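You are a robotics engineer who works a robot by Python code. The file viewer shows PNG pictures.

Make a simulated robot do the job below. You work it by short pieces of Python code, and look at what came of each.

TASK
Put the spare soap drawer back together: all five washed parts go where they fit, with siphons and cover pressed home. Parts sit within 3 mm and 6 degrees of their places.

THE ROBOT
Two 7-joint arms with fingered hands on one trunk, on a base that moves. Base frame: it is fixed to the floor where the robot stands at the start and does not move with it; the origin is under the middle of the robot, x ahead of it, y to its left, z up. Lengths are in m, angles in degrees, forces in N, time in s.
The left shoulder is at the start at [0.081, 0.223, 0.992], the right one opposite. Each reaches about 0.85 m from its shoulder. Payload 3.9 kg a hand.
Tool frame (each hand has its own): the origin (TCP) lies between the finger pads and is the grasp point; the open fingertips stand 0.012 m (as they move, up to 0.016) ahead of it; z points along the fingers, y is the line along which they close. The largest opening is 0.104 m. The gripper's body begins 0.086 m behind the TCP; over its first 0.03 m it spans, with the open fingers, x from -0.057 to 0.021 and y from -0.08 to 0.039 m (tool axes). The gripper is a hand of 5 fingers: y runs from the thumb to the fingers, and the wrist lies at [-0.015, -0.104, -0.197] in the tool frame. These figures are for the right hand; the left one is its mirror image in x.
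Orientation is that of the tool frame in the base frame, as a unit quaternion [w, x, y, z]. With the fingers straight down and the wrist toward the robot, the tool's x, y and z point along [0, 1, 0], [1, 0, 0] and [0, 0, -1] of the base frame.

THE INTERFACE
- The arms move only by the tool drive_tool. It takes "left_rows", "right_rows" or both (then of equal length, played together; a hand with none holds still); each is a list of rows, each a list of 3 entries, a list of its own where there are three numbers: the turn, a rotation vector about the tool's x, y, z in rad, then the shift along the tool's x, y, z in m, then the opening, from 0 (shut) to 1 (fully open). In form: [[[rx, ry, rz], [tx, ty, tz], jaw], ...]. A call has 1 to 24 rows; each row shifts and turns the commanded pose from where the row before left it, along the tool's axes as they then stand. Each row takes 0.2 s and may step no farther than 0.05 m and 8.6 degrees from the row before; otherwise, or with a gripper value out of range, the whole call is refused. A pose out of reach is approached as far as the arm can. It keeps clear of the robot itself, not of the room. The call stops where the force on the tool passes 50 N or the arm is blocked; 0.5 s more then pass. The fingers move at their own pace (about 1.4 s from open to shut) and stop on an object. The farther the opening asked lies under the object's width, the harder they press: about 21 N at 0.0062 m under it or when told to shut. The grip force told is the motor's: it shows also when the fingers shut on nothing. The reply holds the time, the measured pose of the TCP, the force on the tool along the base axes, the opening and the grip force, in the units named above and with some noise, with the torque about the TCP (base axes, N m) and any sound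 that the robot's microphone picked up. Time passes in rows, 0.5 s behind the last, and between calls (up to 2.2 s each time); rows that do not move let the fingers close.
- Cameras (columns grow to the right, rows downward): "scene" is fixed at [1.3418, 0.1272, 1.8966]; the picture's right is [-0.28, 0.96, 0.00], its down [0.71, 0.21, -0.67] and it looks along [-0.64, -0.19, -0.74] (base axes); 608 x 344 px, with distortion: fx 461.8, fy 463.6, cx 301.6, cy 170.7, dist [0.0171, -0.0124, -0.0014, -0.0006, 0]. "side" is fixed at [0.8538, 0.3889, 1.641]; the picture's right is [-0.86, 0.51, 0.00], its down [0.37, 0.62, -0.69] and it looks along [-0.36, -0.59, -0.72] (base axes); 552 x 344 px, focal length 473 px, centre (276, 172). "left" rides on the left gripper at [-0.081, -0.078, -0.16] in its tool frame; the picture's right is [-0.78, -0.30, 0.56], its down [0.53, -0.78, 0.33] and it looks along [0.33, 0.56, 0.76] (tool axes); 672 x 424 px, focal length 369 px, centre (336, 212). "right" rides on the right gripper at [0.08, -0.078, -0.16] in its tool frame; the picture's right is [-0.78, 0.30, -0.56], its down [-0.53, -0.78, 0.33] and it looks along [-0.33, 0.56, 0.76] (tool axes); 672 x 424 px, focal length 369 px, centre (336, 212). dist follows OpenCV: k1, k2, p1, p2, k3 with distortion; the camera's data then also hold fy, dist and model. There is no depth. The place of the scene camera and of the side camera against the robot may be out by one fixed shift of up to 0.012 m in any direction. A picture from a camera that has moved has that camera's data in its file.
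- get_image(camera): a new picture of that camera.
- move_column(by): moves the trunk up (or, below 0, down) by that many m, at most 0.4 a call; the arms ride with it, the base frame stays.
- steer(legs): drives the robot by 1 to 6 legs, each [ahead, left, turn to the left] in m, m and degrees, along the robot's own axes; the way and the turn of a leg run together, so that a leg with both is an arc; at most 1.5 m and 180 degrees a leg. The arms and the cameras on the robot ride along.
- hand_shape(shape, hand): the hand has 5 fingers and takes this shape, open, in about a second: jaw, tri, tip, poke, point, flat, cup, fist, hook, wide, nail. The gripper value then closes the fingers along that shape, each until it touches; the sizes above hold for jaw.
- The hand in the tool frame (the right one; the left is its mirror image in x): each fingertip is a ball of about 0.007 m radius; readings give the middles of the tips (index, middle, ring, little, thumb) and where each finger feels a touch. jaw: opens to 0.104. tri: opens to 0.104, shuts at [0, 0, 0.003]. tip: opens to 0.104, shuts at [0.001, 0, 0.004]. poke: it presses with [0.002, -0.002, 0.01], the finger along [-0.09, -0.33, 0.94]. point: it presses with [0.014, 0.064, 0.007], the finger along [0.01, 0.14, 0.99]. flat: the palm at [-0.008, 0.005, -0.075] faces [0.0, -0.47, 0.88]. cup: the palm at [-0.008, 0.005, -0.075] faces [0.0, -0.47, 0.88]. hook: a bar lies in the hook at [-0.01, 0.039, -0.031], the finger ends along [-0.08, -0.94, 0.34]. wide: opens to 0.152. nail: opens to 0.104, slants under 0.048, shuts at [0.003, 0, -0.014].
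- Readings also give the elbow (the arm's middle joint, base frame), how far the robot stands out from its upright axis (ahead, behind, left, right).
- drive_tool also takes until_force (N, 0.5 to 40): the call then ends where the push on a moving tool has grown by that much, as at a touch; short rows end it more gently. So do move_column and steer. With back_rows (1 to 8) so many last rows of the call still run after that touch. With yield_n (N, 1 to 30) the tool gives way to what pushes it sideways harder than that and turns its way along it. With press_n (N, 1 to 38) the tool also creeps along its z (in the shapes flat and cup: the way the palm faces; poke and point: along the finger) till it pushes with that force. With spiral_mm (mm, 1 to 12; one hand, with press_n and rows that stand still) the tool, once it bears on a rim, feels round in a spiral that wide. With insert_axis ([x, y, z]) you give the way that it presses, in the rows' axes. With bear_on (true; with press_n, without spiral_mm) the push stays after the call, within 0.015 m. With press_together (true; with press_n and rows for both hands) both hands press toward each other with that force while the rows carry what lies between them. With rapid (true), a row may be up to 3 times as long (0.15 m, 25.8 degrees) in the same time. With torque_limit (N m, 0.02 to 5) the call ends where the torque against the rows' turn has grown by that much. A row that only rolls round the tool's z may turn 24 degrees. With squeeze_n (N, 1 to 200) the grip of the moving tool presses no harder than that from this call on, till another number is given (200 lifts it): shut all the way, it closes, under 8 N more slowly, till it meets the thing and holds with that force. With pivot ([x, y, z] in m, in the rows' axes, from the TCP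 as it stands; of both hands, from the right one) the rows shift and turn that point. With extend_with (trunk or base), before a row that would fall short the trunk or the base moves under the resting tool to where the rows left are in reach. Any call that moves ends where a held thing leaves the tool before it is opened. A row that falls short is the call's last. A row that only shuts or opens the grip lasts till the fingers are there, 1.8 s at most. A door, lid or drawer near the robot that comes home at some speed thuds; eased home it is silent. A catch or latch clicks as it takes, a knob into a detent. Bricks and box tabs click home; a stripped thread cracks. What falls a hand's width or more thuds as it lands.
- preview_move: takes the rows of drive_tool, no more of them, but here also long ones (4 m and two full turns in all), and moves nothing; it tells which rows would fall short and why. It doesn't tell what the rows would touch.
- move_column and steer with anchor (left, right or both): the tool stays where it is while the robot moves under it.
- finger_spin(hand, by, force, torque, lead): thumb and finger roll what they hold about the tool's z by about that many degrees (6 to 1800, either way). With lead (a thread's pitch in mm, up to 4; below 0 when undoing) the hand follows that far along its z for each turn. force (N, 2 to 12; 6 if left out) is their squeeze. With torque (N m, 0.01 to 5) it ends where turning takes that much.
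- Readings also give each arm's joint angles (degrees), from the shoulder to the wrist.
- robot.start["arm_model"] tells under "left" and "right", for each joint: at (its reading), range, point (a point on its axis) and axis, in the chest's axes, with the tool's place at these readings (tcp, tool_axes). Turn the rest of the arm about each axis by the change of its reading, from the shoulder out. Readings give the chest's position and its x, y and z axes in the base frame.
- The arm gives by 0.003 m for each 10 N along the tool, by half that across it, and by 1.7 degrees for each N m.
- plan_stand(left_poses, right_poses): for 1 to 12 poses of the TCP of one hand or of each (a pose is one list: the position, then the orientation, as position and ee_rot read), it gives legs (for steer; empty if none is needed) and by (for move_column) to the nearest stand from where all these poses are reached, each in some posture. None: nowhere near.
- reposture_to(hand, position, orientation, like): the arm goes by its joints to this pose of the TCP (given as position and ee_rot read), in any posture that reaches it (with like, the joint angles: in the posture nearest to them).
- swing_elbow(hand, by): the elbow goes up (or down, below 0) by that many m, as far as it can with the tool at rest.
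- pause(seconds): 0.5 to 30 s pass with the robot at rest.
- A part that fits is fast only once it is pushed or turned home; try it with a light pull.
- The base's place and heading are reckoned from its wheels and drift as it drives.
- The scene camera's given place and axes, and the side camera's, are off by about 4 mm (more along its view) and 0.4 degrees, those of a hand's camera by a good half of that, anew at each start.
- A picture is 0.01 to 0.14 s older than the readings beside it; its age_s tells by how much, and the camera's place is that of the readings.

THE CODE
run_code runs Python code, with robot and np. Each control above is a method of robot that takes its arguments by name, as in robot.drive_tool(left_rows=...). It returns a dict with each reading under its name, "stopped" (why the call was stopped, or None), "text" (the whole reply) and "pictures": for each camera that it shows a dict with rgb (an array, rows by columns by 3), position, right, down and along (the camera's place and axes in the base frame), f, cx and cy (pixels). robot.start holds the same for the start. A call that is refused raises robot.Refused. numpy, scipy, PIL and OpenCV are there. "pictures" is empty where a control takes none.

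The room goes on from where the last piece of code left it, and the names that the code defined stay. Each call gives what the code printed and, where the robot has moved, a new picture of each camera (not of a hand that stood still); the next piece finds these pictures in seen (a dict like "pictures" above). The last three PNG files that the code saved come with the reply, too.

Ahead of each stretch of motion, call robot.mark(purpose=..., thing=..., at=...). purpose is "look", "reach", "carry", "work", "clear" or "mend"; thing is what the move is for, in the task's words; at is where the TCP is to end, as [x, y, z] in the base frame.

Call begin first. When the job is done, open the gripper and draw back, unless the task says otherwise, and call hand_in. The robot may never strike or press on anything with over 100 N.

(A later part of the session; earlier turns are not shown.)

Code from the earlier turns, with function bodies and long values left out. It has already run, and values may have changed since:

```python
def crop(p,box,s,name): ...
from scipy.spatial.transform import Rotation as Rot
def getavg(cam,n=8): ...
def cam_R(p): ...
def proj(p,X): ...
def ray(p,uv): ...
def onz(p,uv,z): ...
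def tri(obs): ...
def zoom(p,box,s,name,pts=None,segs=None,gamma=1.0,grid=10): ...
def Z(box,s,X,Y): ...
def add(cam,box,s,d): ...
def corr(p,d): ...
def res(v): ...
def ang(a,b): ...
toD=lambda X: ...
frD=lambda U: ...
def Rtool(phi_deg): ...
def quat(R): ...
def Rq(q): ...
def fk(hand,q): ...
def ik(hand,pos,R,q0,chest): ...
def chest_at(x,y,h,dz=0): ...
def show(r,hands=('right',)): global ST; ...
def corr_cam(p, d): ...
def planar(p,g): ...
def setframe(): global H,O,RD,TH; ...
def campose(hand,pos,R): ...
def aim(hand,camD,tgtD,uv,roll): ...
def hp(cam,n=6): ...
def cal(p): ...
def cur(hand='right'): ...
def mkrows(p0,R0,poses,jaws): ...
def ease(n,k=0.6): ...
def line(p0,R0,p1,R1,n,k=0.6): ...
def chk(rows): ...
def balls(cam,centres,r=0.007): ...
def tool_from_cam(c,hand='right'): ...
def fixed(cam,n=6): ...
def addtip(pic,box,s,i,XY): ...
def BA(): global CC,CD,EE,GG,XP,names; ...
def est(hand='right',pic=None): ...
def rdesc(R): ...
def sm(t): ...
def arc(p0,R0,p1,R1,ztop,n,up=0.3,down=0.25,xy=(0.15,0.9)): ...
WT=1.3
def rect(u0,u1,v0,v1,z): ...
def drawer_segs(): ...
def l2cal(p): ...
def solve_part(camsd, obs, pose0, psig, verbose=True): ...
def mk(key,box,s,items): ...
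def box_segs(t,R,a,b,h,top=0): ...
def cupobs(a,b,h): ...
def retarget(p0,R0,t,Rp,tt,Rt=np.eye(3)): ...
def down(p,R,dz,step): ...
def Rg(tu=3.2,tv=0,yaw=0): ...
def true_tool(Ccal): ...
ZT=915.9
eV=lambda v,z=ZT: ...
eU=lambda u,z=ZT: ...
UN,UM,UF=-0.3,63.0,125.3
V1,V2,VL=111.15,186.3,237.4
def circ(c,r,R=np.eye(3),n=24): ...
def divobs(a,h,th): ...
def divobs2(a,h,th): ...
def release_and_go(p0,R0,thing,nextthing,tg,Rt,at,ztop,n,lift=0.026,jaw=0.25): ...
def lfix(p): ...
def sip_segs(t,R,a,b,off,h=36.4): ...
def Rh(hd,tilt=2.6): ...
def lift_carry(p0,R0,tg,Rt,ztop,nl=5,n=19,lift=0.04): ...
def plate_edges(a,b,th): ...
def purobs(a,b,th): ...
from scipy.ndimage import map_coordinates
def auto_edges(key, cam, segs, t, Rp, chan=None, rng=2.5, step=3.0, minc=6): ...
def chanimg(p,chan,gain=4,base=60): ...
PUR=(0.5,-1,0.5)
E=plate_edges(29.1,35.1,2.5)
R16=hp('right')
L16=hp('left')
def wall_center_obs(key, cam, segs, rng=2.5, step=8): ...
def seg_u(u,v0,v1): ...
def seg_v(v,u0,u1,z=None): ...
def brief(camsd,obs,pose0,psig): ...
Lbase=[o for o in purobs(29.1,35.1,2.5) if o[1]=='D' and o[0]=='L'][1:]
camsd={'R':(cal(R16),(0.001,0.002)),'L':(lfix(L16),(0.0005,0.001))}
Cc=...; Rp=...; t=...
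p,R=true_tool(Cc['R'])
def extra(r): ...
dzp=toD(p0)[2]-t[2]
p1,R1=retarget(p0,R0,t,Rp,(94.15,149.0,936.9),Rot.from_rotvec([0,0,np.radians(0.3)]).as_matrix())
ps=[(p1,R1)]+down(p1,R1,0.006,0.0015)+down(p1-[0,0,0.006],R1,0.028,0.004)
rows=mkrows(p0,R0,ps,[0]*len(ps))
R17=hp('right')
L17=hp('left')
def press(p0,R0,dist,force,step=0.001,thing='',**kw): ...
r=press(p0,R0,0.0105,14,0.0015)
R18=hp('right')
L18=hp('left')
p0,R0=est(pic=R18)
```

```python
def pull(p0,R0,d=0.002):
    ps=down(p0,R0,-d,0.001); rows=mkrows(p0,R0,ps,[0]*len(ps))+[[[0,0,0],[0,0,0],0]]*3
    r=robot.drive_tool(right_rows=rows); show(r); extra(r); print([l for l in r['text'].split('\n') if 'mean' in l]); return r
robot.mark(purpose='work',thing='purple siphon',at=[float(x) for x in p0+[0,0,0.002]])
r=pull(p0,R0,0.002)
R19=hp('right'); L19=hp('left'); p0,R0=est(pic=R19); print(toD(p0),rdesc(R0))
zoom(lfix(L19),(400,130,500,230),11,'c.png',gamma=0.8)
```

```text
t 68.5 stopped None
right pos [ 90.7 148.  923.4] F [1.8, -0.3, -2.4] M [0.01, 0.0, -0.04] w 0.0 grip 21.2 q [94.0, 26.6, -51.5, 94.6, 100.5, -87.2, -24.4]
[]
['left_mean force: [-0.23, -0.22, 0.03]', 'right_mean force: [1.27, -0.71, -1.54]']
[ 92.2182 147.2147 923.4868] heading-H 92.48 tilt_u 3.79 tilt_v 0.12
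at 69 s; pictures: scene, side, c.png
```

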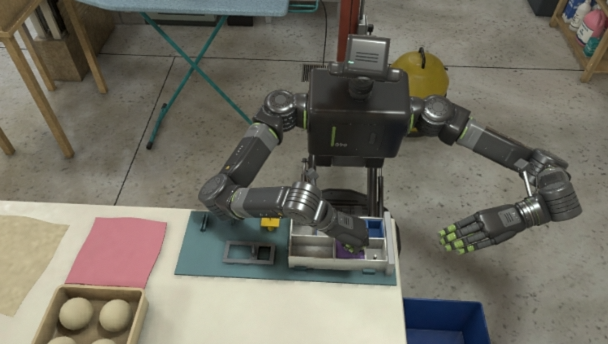

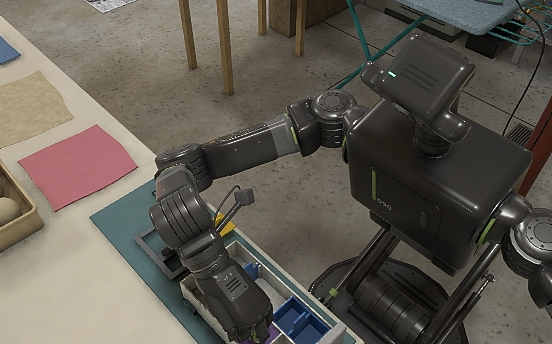

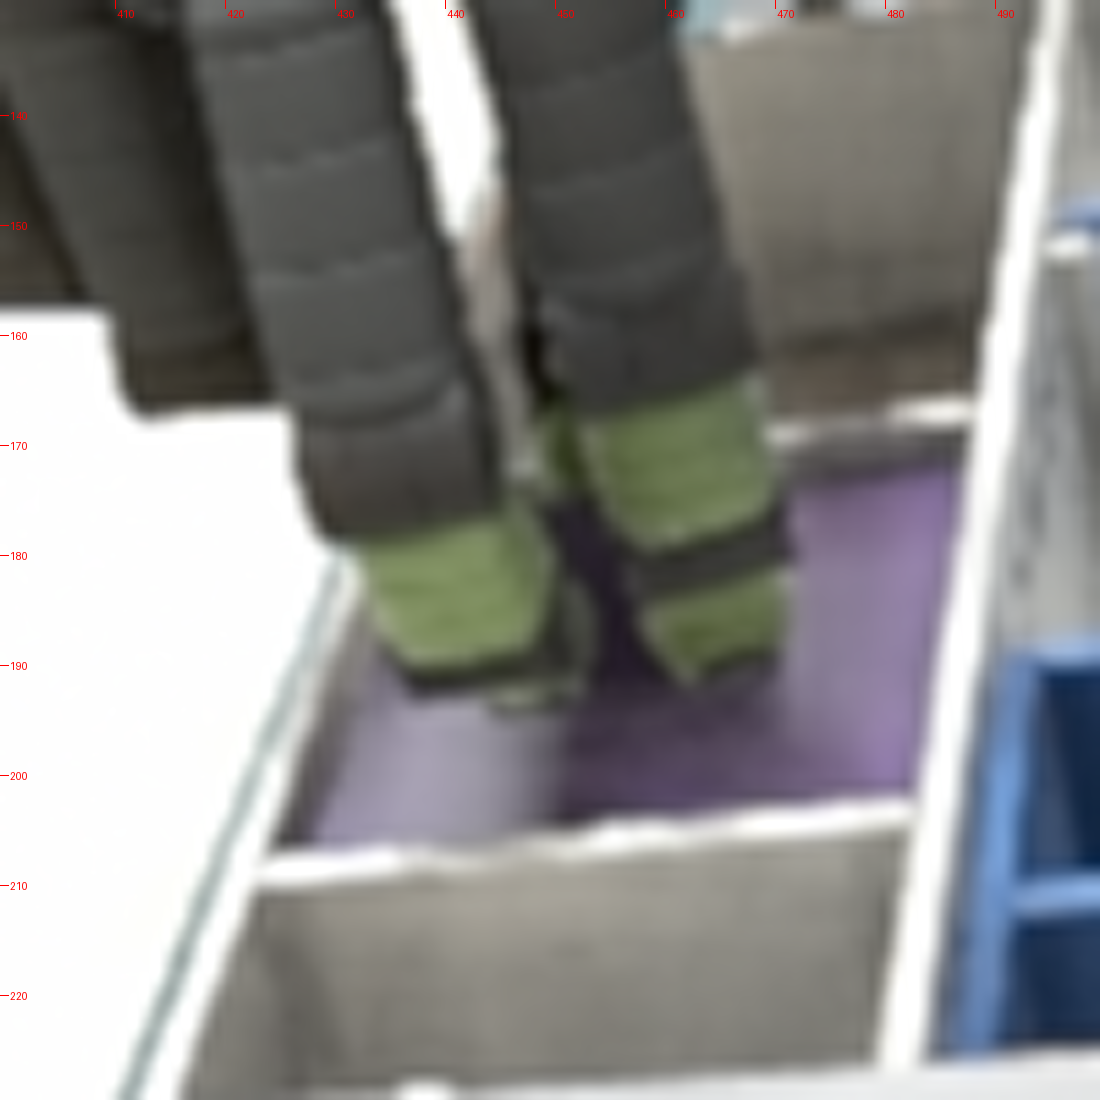

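```python
def release_and_go(p0,R0,thing,nextthing,tg,Rt,at,ztop,n,lift=0.026,jaw0=0.2,jaw=0.25,xy=(0.0,0.78),dn=0.3):
    robot.mark(purpose='clear',thing=thing,at=[float(x) for x in p0+[0,0,lift]])
    up=line(p0,R0,p0+np.array([0,0,lift]),R0,2,0.0)
    r=robot.drive_tool(right_rows=[[[0,0,0],[0,0,0],jaw0]]+mkrows(p0,R0,up,[jaw0]*2)); show(r); extra(r)
    if r['stopped']: return
    p0,R0=up[-1]
    ps=arc(p0,R0,tg,Rt,ztop,n,up=0.22,down=dn,xy=xy)
    rows=mkrows(p0,R0,ps,[jaw]*len(ps)); print(chk(rows))
    pv=robot.preview_move(right_rows=rows)['text']; print(pv[:60])
    if pv.startswith('every row'):
        robot.mark(purpose='reach',thing=nextthing,at=[float(x) for x in at])
        r=robot.drive_tool(right_rows=rows); show(r); extra(r)
RY=Rg(3.5,-2.8,2.2)
release_and_go(p0,R0,'purple siphon','yellow siphon',frD((0.9,-58.5,947)),RY,frD((0.9,-58.5,918.3)),0.972,14)
R20=hp('right'); L20=hp('left')
ya,yb=29.3,23.3
ty=np.array([1.65,-56.7,903.6]); Ry=Rot.from_rotvec(np.radians([0,-2.8,0])).as_matrix()
zoom(cal(R20),(220,170,400,370),6,'a.png',segs=sip_segs(ty,Ry,ya,yb,(12.5,0),34)+drawer_segs(),gamma=0.8)
zoom(lfix(L20),(400,50,590,240),7,'c.png',segs=sip_segs(ty,Ry,ya,yb,(12.5,0),34),gamma=1.0)
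```

```text
t 70.6 stopped None
right pos [ 92.1 148.  951. ] F [-0.5, 0.0, -0.3] M [0.05, 0.01, 0.0] w 0.0207 grip 0.1 q [97.0, 25.5, -50.3, 92.4, 102.1, -89.3, -23.5]
[]
(np.float64(0.0283), np.float64(0.4))
every row is in reach
right fingertips at the last pose, as 
t 74.4 stopped None
right pos [ -0.8 -57.  949.2] F [0.3, 0.2, 0.3] M [0.03, 0.01, 0.04] w 0.0249 grip 0.1 q [82.6, 61.4, -31.5, 113.2, 120.4, -95.6, -34.2]
[]
at 74 s; pictures: scene, right, side, a.png, c.png
```

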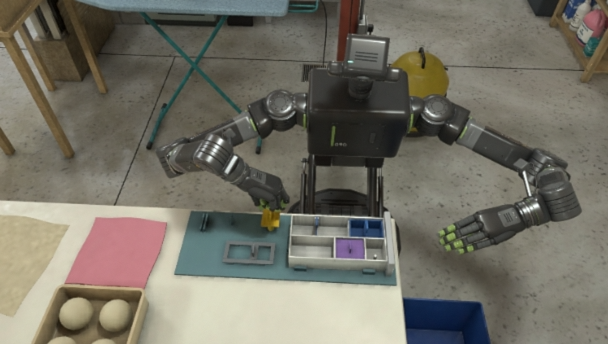

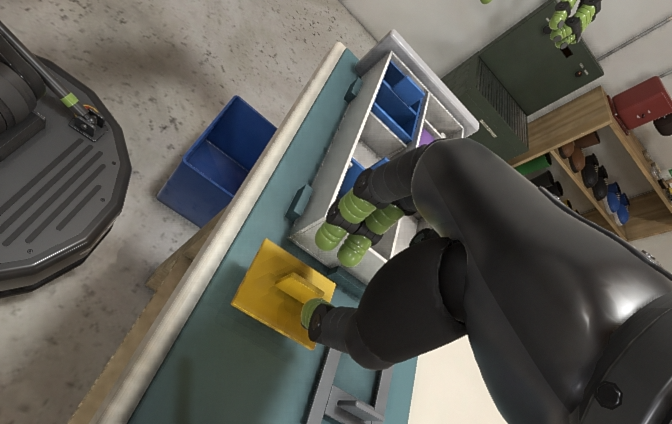

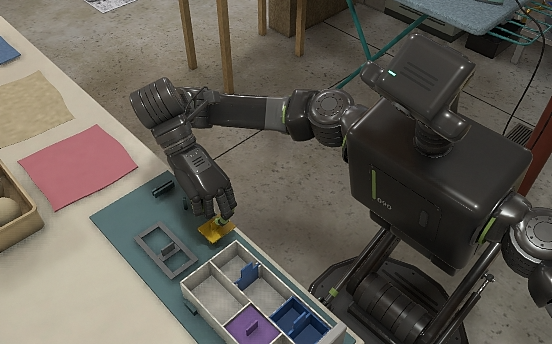

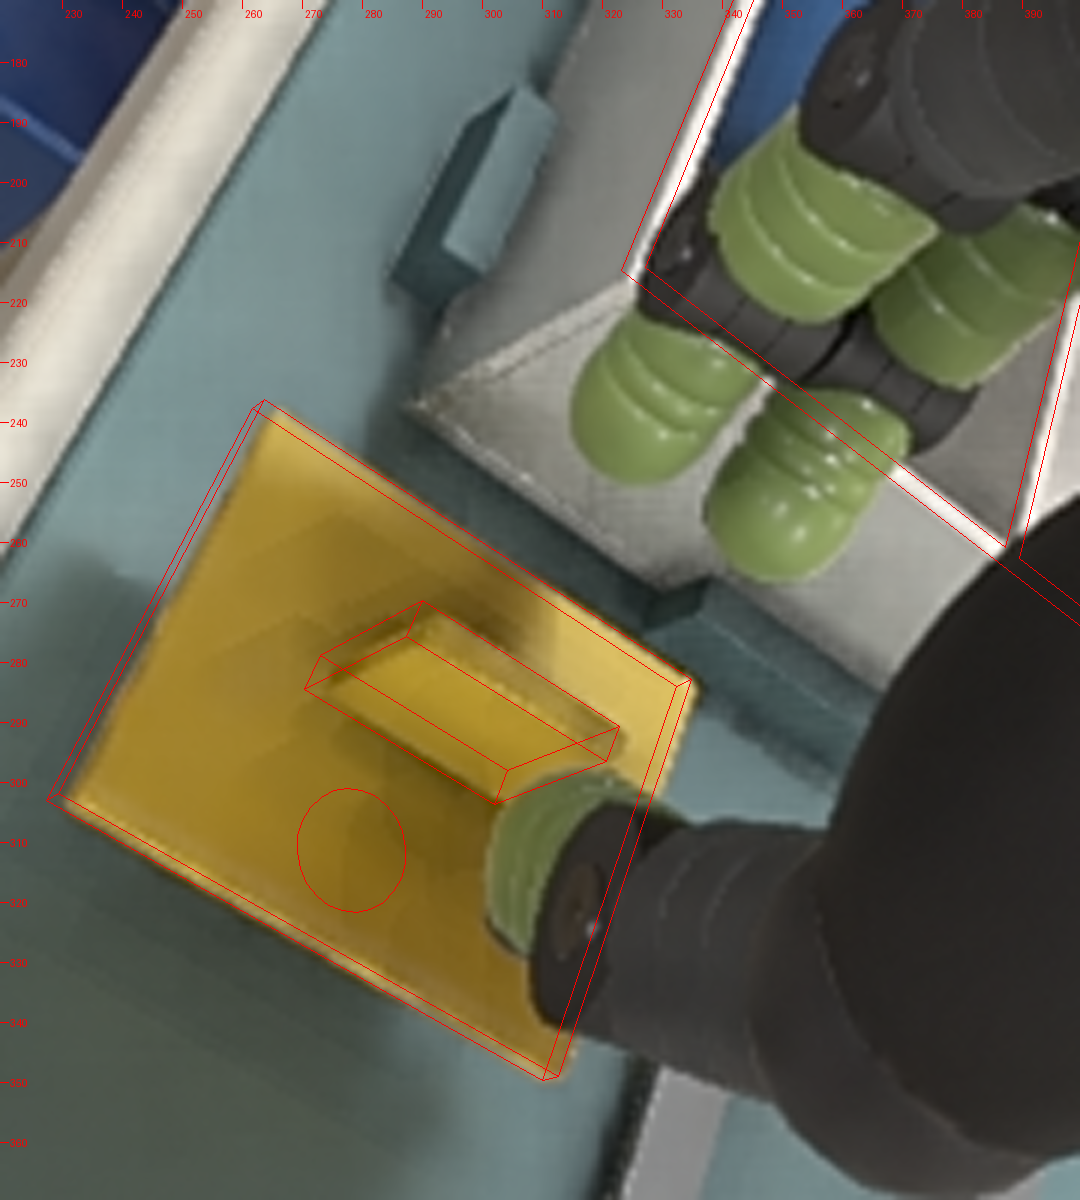

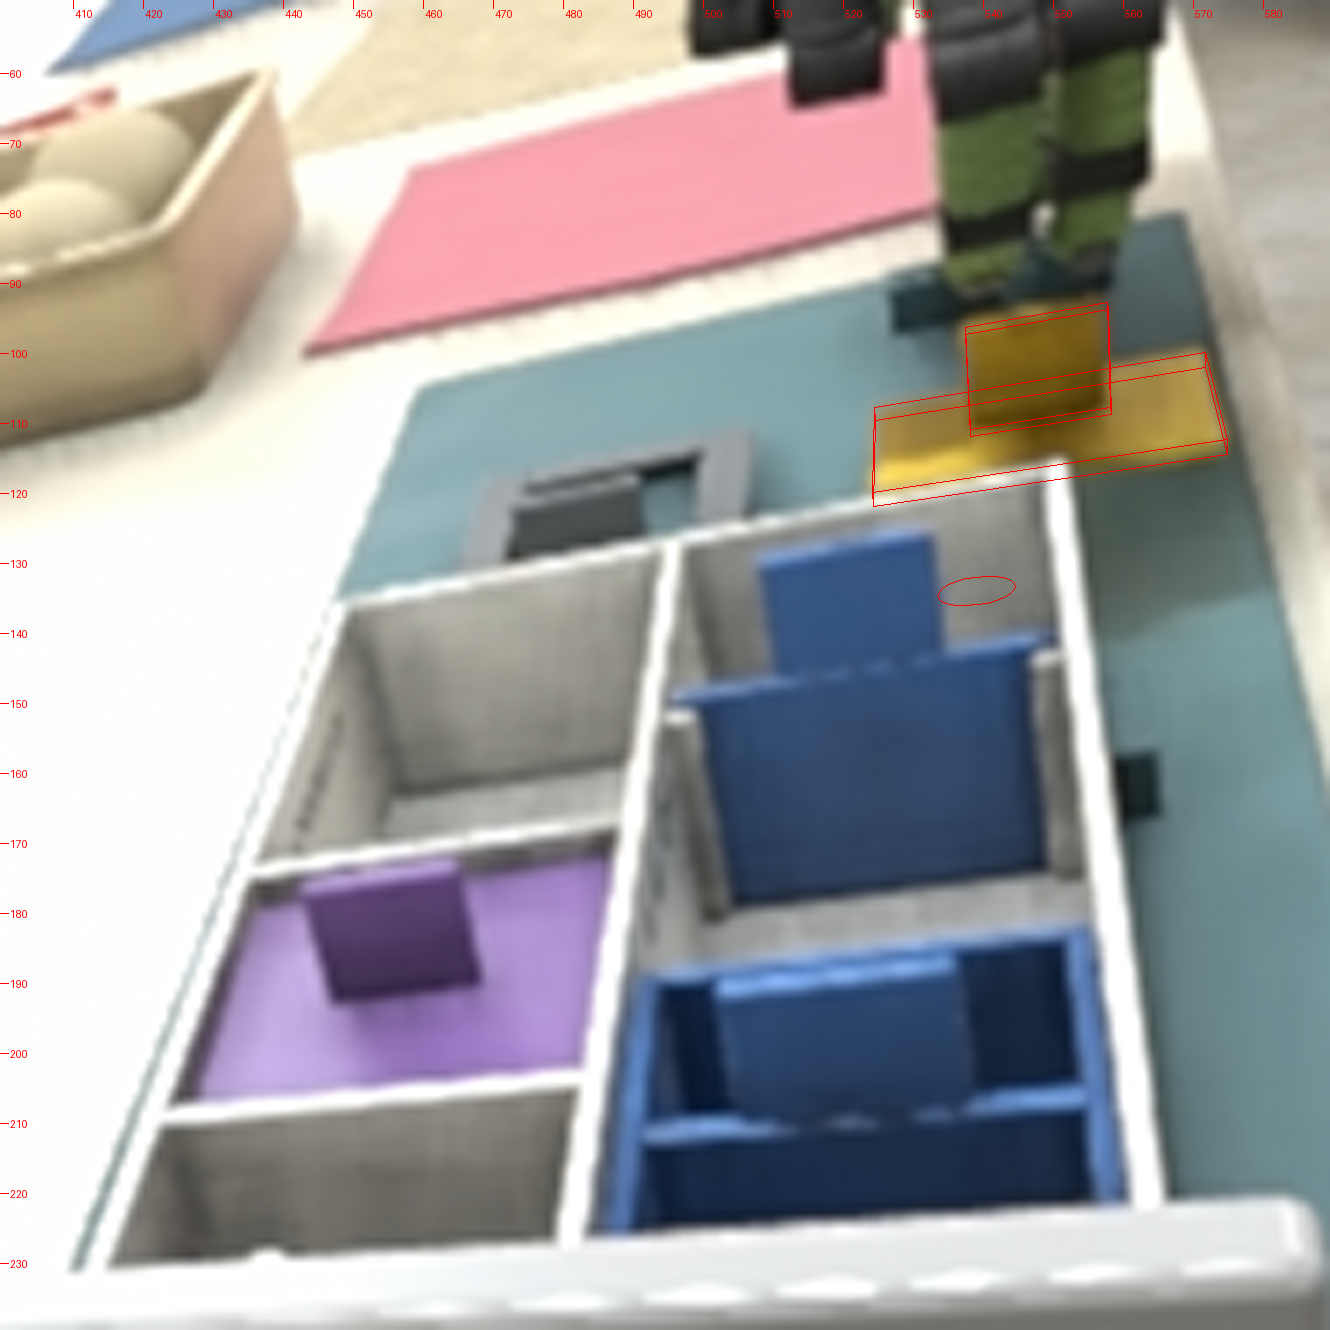

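```python
YEL=(0.5,0.5,-1)
EY=plate_edges(ya,yb,2.5)
cs={'R':(cal(R20),(0.001,0.002))}; Cc={'R':cs['R'][0]}
for it in range(2):
    ob=auto_edges('R',Cc['R'],[('P',EY['Lt'],(0.06,0.94)),('P',EY['Ft'],(0.8,0.94)),('P',EY['Rb'],(0.05,0.95)),('P',EY['Nb'],(0.08,0.92))],ty,Ry,chan=YEL,minc=3)
    ob+=wall_center_obs('R',Cc['R'],[seg_u(UN,8,232),seg_v(0,42,58)])
    t,Rp,Cc=brief(cs,ob,(1.65,-56.7,903.6,0,-2.8,0),(0.3,0.3,0.3,0.3,0.3,0.3))
p0,R0=true_tool(Cc['R']); print(toD(p0),rdesc(R0))
tg=frD((1.0,-58.5,918.3))
rows=mkrows(p0,R0,line(p0,R0,tg,RY,4),[0.25,0.22,0.2,0.18])+[[[0,0,0],[0,0,0],0.0]]
robot.mark(purpose='reach',thing='yellow siphon',at=[float(x) for x in tg])
r=robot.drive_tool(right_rows=rows); show(r); extra(r); print(r.get('right_touch'))
R21=hp('right'); L21=hp('left'); p0,R0=est(pic=R21); print(toD(p0),rdesc(R0))
zoom(cal(R21),(220,170,400,370),5,'a.png',segs=sip_segs(ty,Ry,ya,yb,(12.5,0),34)+drawer_segs(),gamma=0.8)
```

```text
part [  1.66 -56.73 903.53] rot [-0.03 -2.64 -0.1 ] {'R': (22, 30)}
part [  1.81 -56.75 903.56] rot [ 0.03 -2.56 -0.11] {'R': (22, 38)}
[  0.753  -58.9486 947.663 ] heading-H 92.04 tilt_u 3.75 tilt_v -2.94
t 77.0 stopped None
right pos [  0.7 -56.6 918.7] F [-0.5, 1.4, 0.5] M [-0.01, 0.04, 0.02] w 0.0002 grip 20.7 q [78.6, 63.9, -33.0, 115.6, 118.9, -91.8, -37.3]
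[]
[[0.0094, 0.002, 0.0043], [-0.0088, 0.0023, 0.0031], None, None, [0.0008, -0.0014, 0.0023]]
[  0.6585 -57.6124 917.9654] heading-H 92.36 tilt_u 3.21 tilt_v -3.00
at 77 s; pictures: scene, right, side, a.png
```

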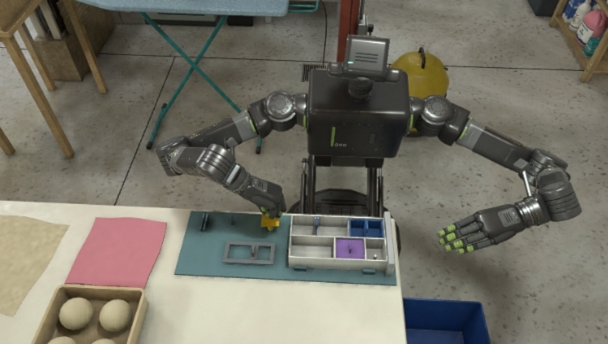

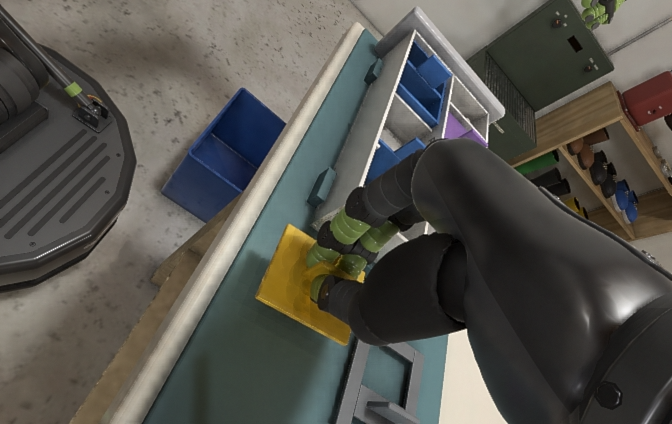

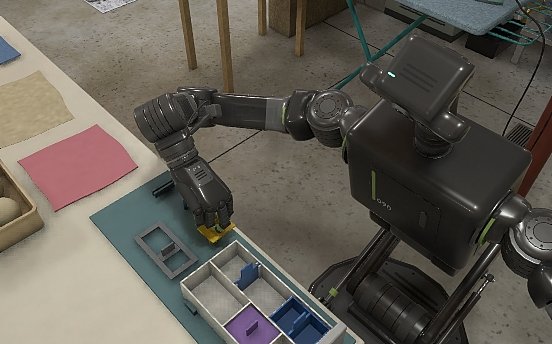

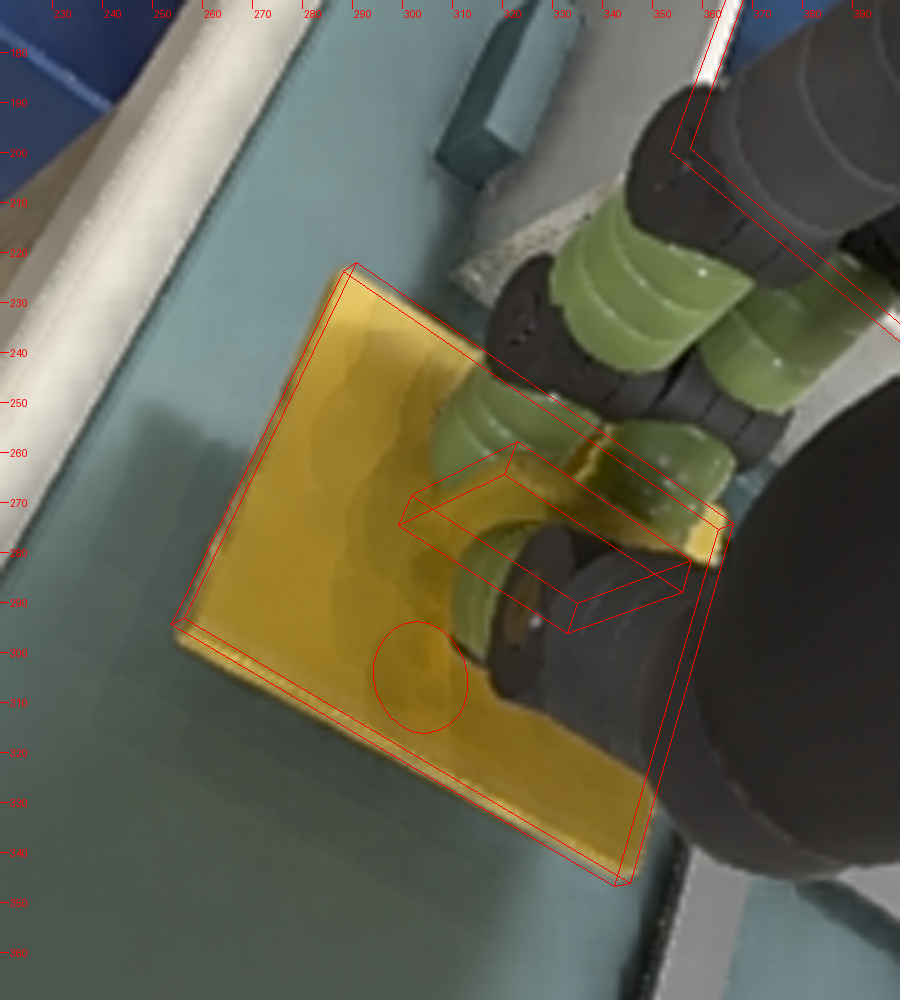

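```python
tg=frD((93.5,210.7,963))
ps=lift_carry(p0,R0,tg,Rg(3.5,0,2.2),0.998,nl=5,n=16)
rows=mkrows(p0,R0,ps,[0]*len(ps)); print(chk(rows)); print(np.array([toD(p) for p,_ in ps]).round().tolist())
pv=robot.preview_move(right_rows=rows)['text']; print(pv[:100])
if pv.startswith('every row'):
    robot.mark(purpose='carry',thing='yellow siphon',at=[float(x) for x in frD((94,210.5,923))])
    r=robot.drive_tool(right_rows=rows); show(r); extra(r); print(r.get('right_touch'))
    R22=hp('right'); L22=hp('left'); S22=fixed('scene')
    zoom(cal(R22),(170,170,400,424),5,'a.png',gamma=0.9,segs=drawer_segs())
    zoom(lfix(L22),(375,150,505,250),10,'b.png',gamma=1.0)
    zoom(S22,(335,215,405,275),16,'c.png',gamma=0.8)
```

```text
(np.float64(0.0304), np.float64(0.3))
[[1.0, -58.0, 923.0], [1.0, -58.0, 930.0], [1.0, -58.0, 939.0], [1.0, -58.0, 948.0], [1.0, -58.0, 958.0], [2.0, -54.0, 975.0], [6.0, -42.0, 988.0], [12.0, -24.0, 995.0], [20.0, -2.0, 998.0], [29.0, 24.0, 998.0], [38.0, 51.0, 998.0], [48.0, 80.0, 998.0], [58.0, 109.0, 998.0], [68.0, 136.0, 998.0], [76.0, 161.0, 998.0], [84.0, 182.0, 998.0], [89.0, 198.0, 997.0], [93.0, 209.0, 989.0], [94.0, 211.0, 978.0], [94.0, 211.0, 967.0], [94.0, 211.0, 963.0]]
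every row is in reach
right fingertips at the last pose, as now bent (base frame): [[0.685, 0.146, 0
t 82.0 stopped None
right pos [ 91.8 212.9 962. ] F [0.7, -0.2, 0.2] M [-0.02, 0.01, 0.03] w 0.0001 grip 21.0 q [100.5, 16.4, -53.7, 86.8, 99.0, -86.9, -20.3]
[]
[[0.0085, 0.001, 0.003], [-0.0084, 0.0019, 0.0028], None, None, [-0.0001, -0.0017, 0.0033]]
at 82 s; pictures: scene, right, side, a.png, b.png, c.png
```

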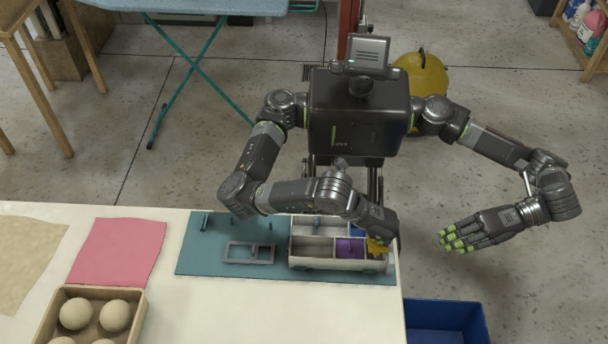

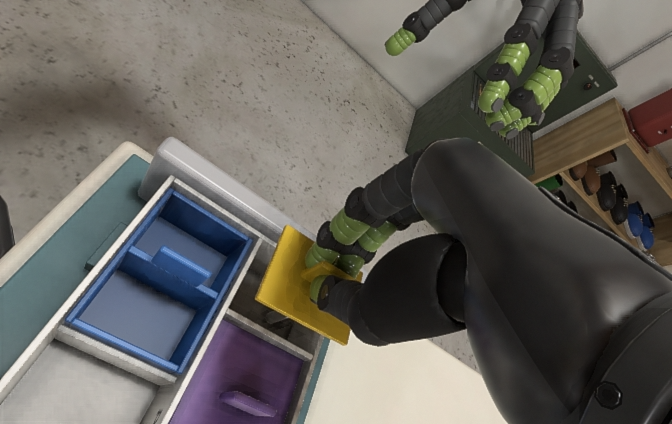

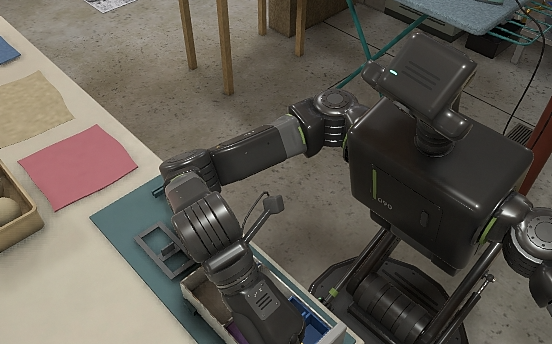

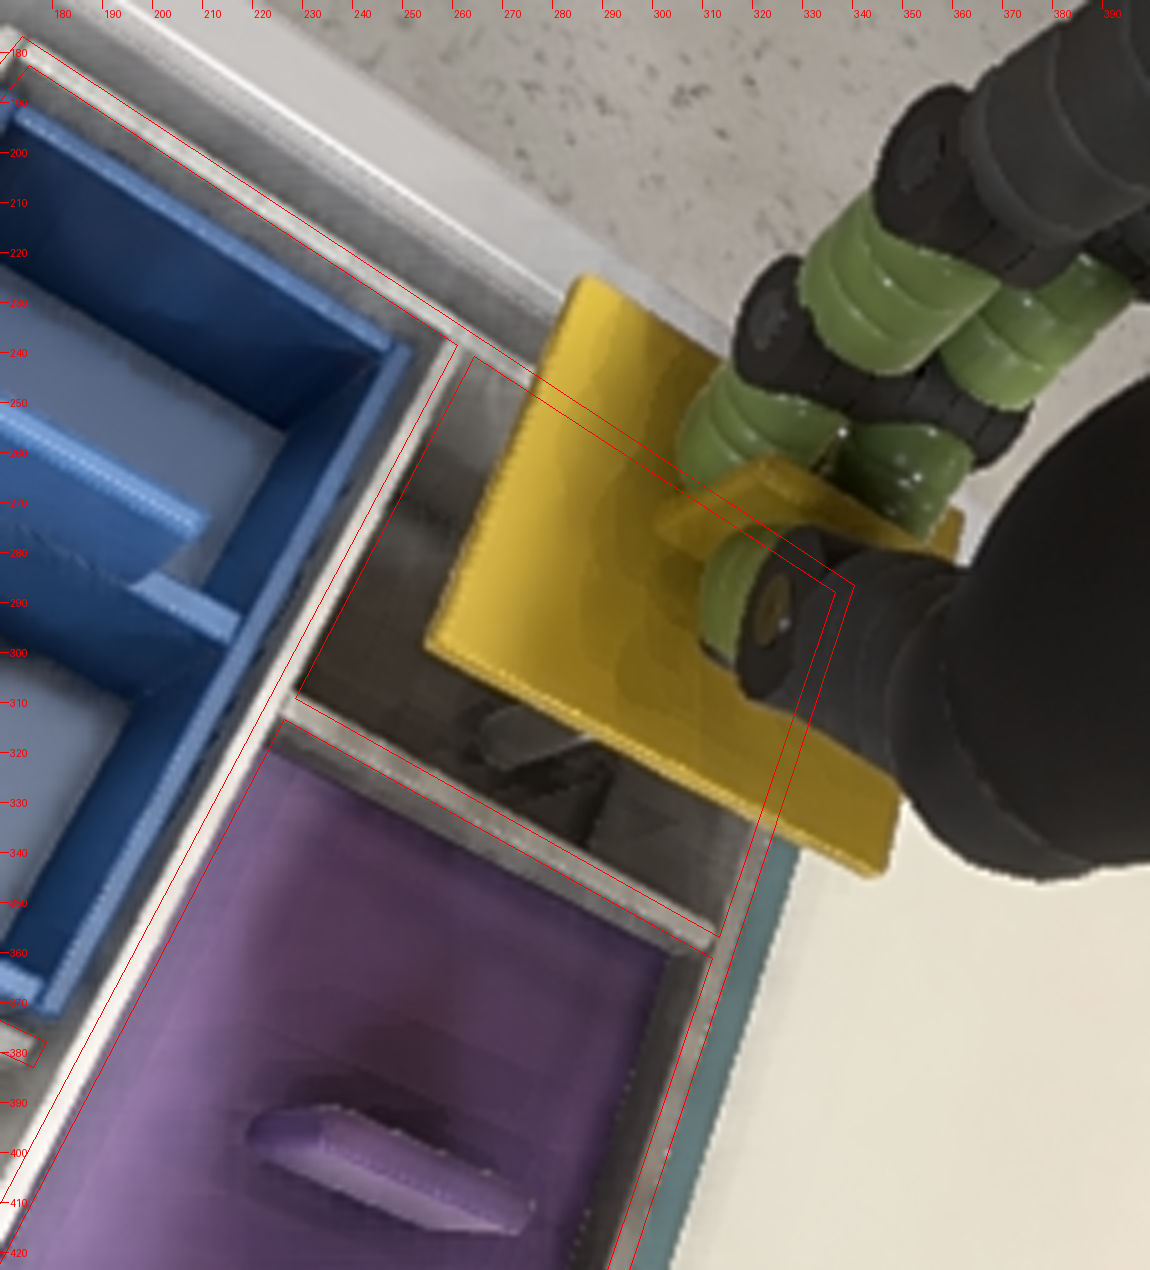

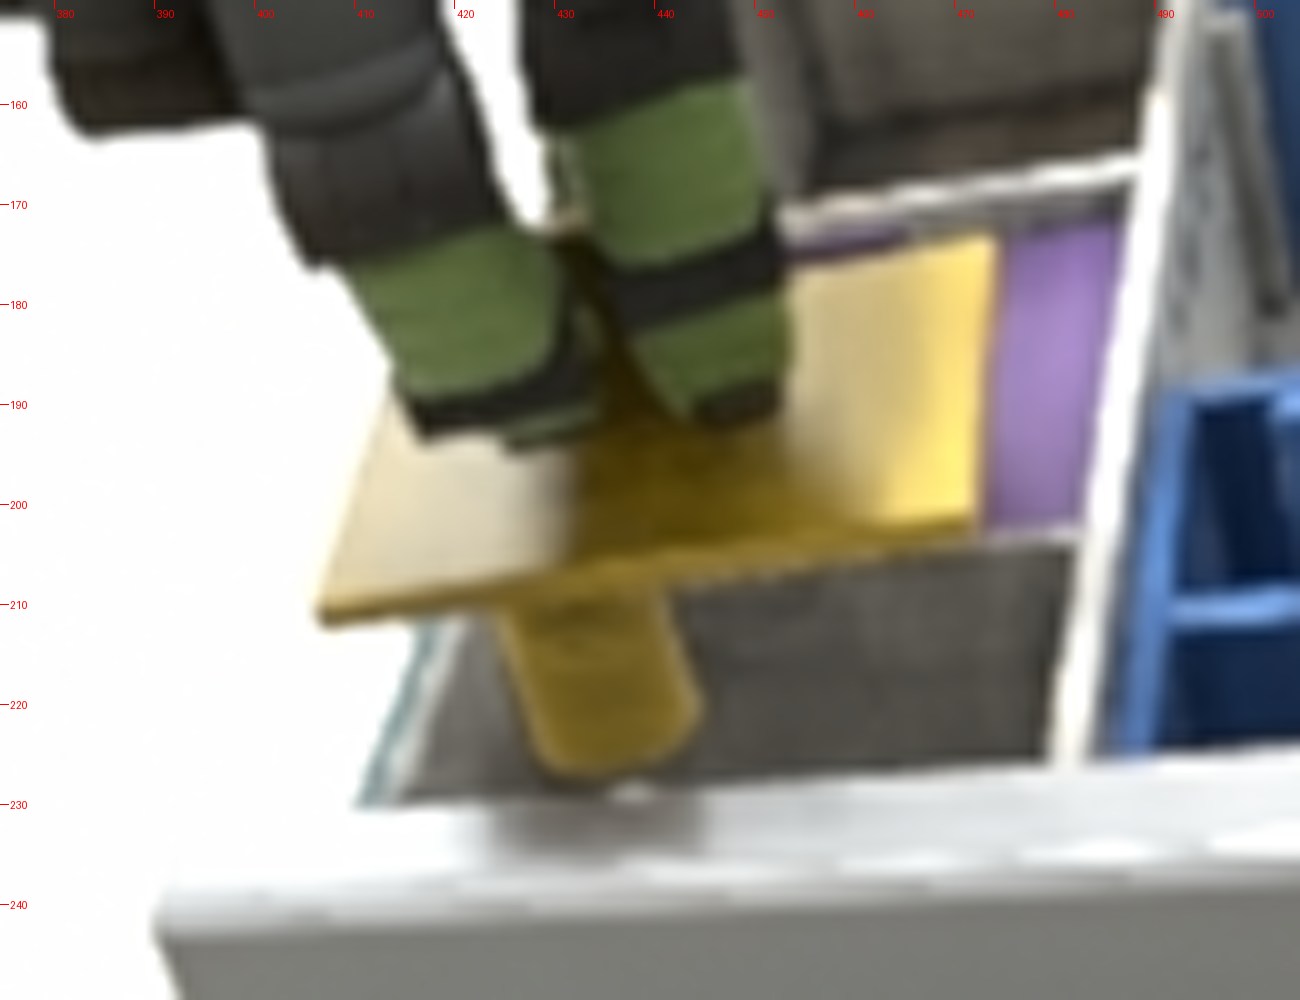

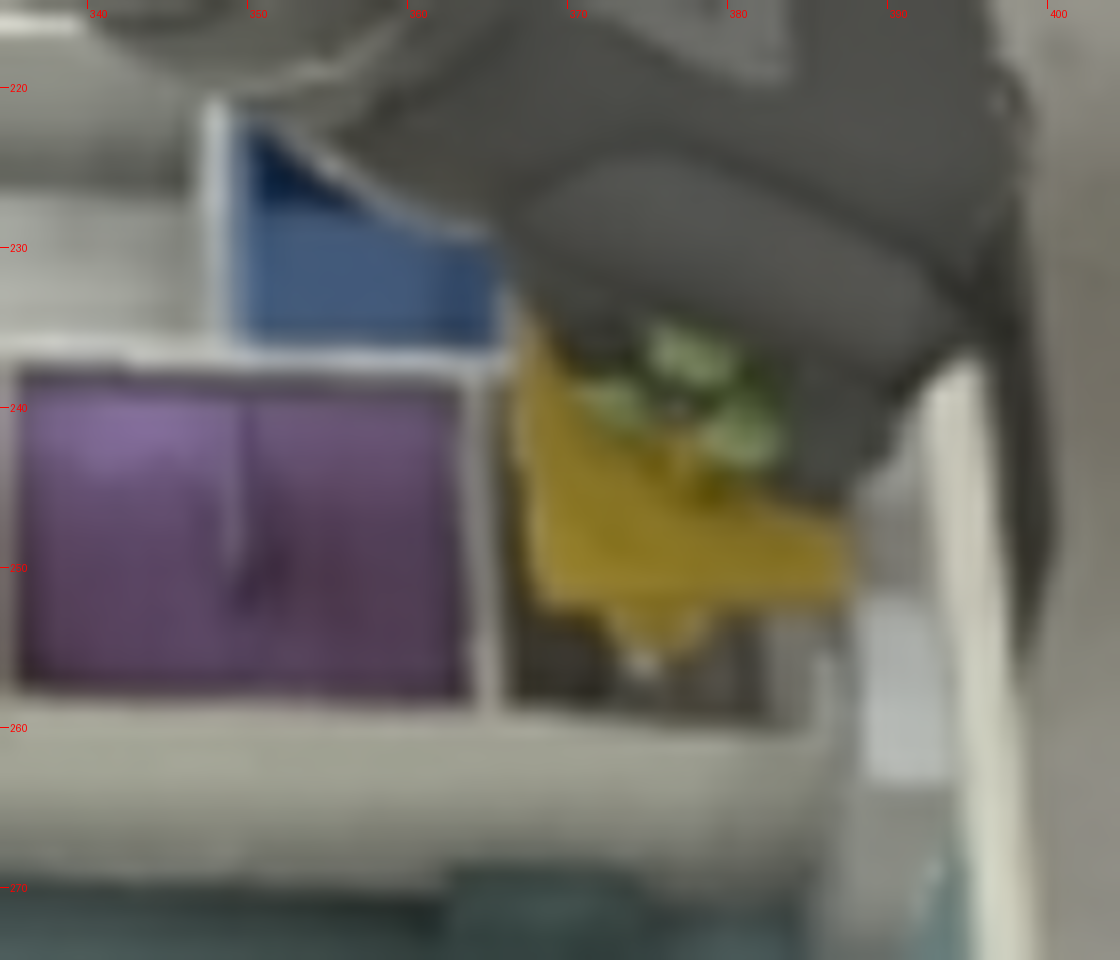

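```python
def tube_lines(cam,t,Rp,off,rr,z0,z1):
    c=Rp.T@(toD(cam['position'])-t); d=c[:2]-np.array(off); d/=np.linalg.norm(d); n=np.array([-d[1],d[0]])
    return [((*(np.array(off)+s*rr*n),z0),(*(np.array(off)+s*rr*n),z1)) for s in(-1,1)]
def fit_yellow(Rpic,Lpic,Spic,t0,rr=7.0,off=(12.5,0),tube=True):
    cs={'R':(cal(Rpic),(0.001,0.002)),'L':(lfix(Lpic),(0.0007,0.0015)),'S':(Spic,(0.0002,0.0003))}; Cc={k:v[0] for k,v in cs.items()}
    t=np.array(t0,float); Rp=np.eye(3)
    for it in range(4):
        g=3.5 if it<1 else 2.0
        ob=wall_center_obs('R',Cc['R'],[seg_u(UN,120,232),seg_u(UM,140,232),seg_v(VL,5,58),seg_v(V2,68,120)])
        ob+=wall_center_obs('L',Cc['L'],[seg_u(UN,10,200),seg_u(UM,60,205),seg_v(V1,66,90),seg_v(0,5,55)])
        ob+=auto_edges('L',Cc['L'],[('P',EY['Rt'],(0.05,0.28)),('P',EY['Ft'],(0.45,0.9)),('P',EY['Lb'],(0.05,0.5)),('P',EY['Lb'],(0.86,0.95)),('P',EY['Nt'],(0.1,0.9))],t,Rp,chan=YEL,minc=3,rng=g)
        if tube: ob+=auto_edges('L',Cc['L'],[('P',l,(0,1)) for l in tube_lines(Cc['L'],t,Rp,off,rr,-22,-31)],t,Rp,chan=YEL,minc=3,rng=g,step=1)
        ob+=auto_edges('R',Cc['R'],[('P',EY['Lt'],(0.08,0.32)),('P',EY['Ft'],(0.08,0.22)),('P',EY['Rb'],(0.05,0.95)),('P',EY['Nb'],(0.08,0.92))],t,Rp,chan=YEL,minc=3,rng=g)
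        ob+=auto_edges('S',Cc['S'],[('P',EY['Rt'],(0.4,0.85)),('P',EY['Lt'],(0.85,0.9))],t,Rp,chan=YEL,minc=3,rng=1.8,step=1.5)
        t,Rp,Cc=brief(cs,ob,(*t0,0,0,0),(3,3,3,2,2,2))
    return t,Rp,Cc
t,Rp,Cc=fit_yellow(R22,L22,S22,(94,213,948.5))
print('tube bottom',t+Rp@[12.5,0,-34]); p,R=true_tool(Cc['R']); print(toD(p),rdesc(R))
P2=(106.7,211.9)
sg=sip_segs(t,Rp,ya,yb,(12.5,0),34)+circ((*P2,905),4.1)+circ((*P2,870),4.1)
zoom(Cc['R'],(210,205,380,385),7,'a.png',gamma=0.7,segs=drawer_segs()+sg)
zoom(Cc['L'],(395,160,495,240),13,'b.png',gamma=0.8,segs=drawer_segs()+sg)
zoom(Cc['S'],(355,225,395,270),24,'c.png',gamma=0.8,segs=drawer_segs()+sg)
```

```text
part [ 93.78 212.17 948.24] rot [-0.89  1.72  3.38] {'R': (21, 30), 'L': (23, 19), 'S': (0, 5)}
part [ 93.8  212.18 948.22] rot [-0.84  1.9   3.48] {'R': (21, 31), 'L': (24, 20), 'S': (0, 5)}
part [ 94.63 212.18 948.27] rot [-0.93  2.04  3.59] {'R': (24, 31), 'L': (24, 20), 'S': (0, 5)}
part [ 95.09 212.13 948.04] rot [-1.19  2.24  3.42] {'R': (49, 30), 'L': (24, 20), 'S': (0, 5)}
tube bottom [106.257  212.1247 913.5765]
[ 95.1126 211.2135 962.5684] heading-H 92.11 tilt_u 3.56 tilt_v -0.23
at 82 s; pictures: a.png, b.png, c.png
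```

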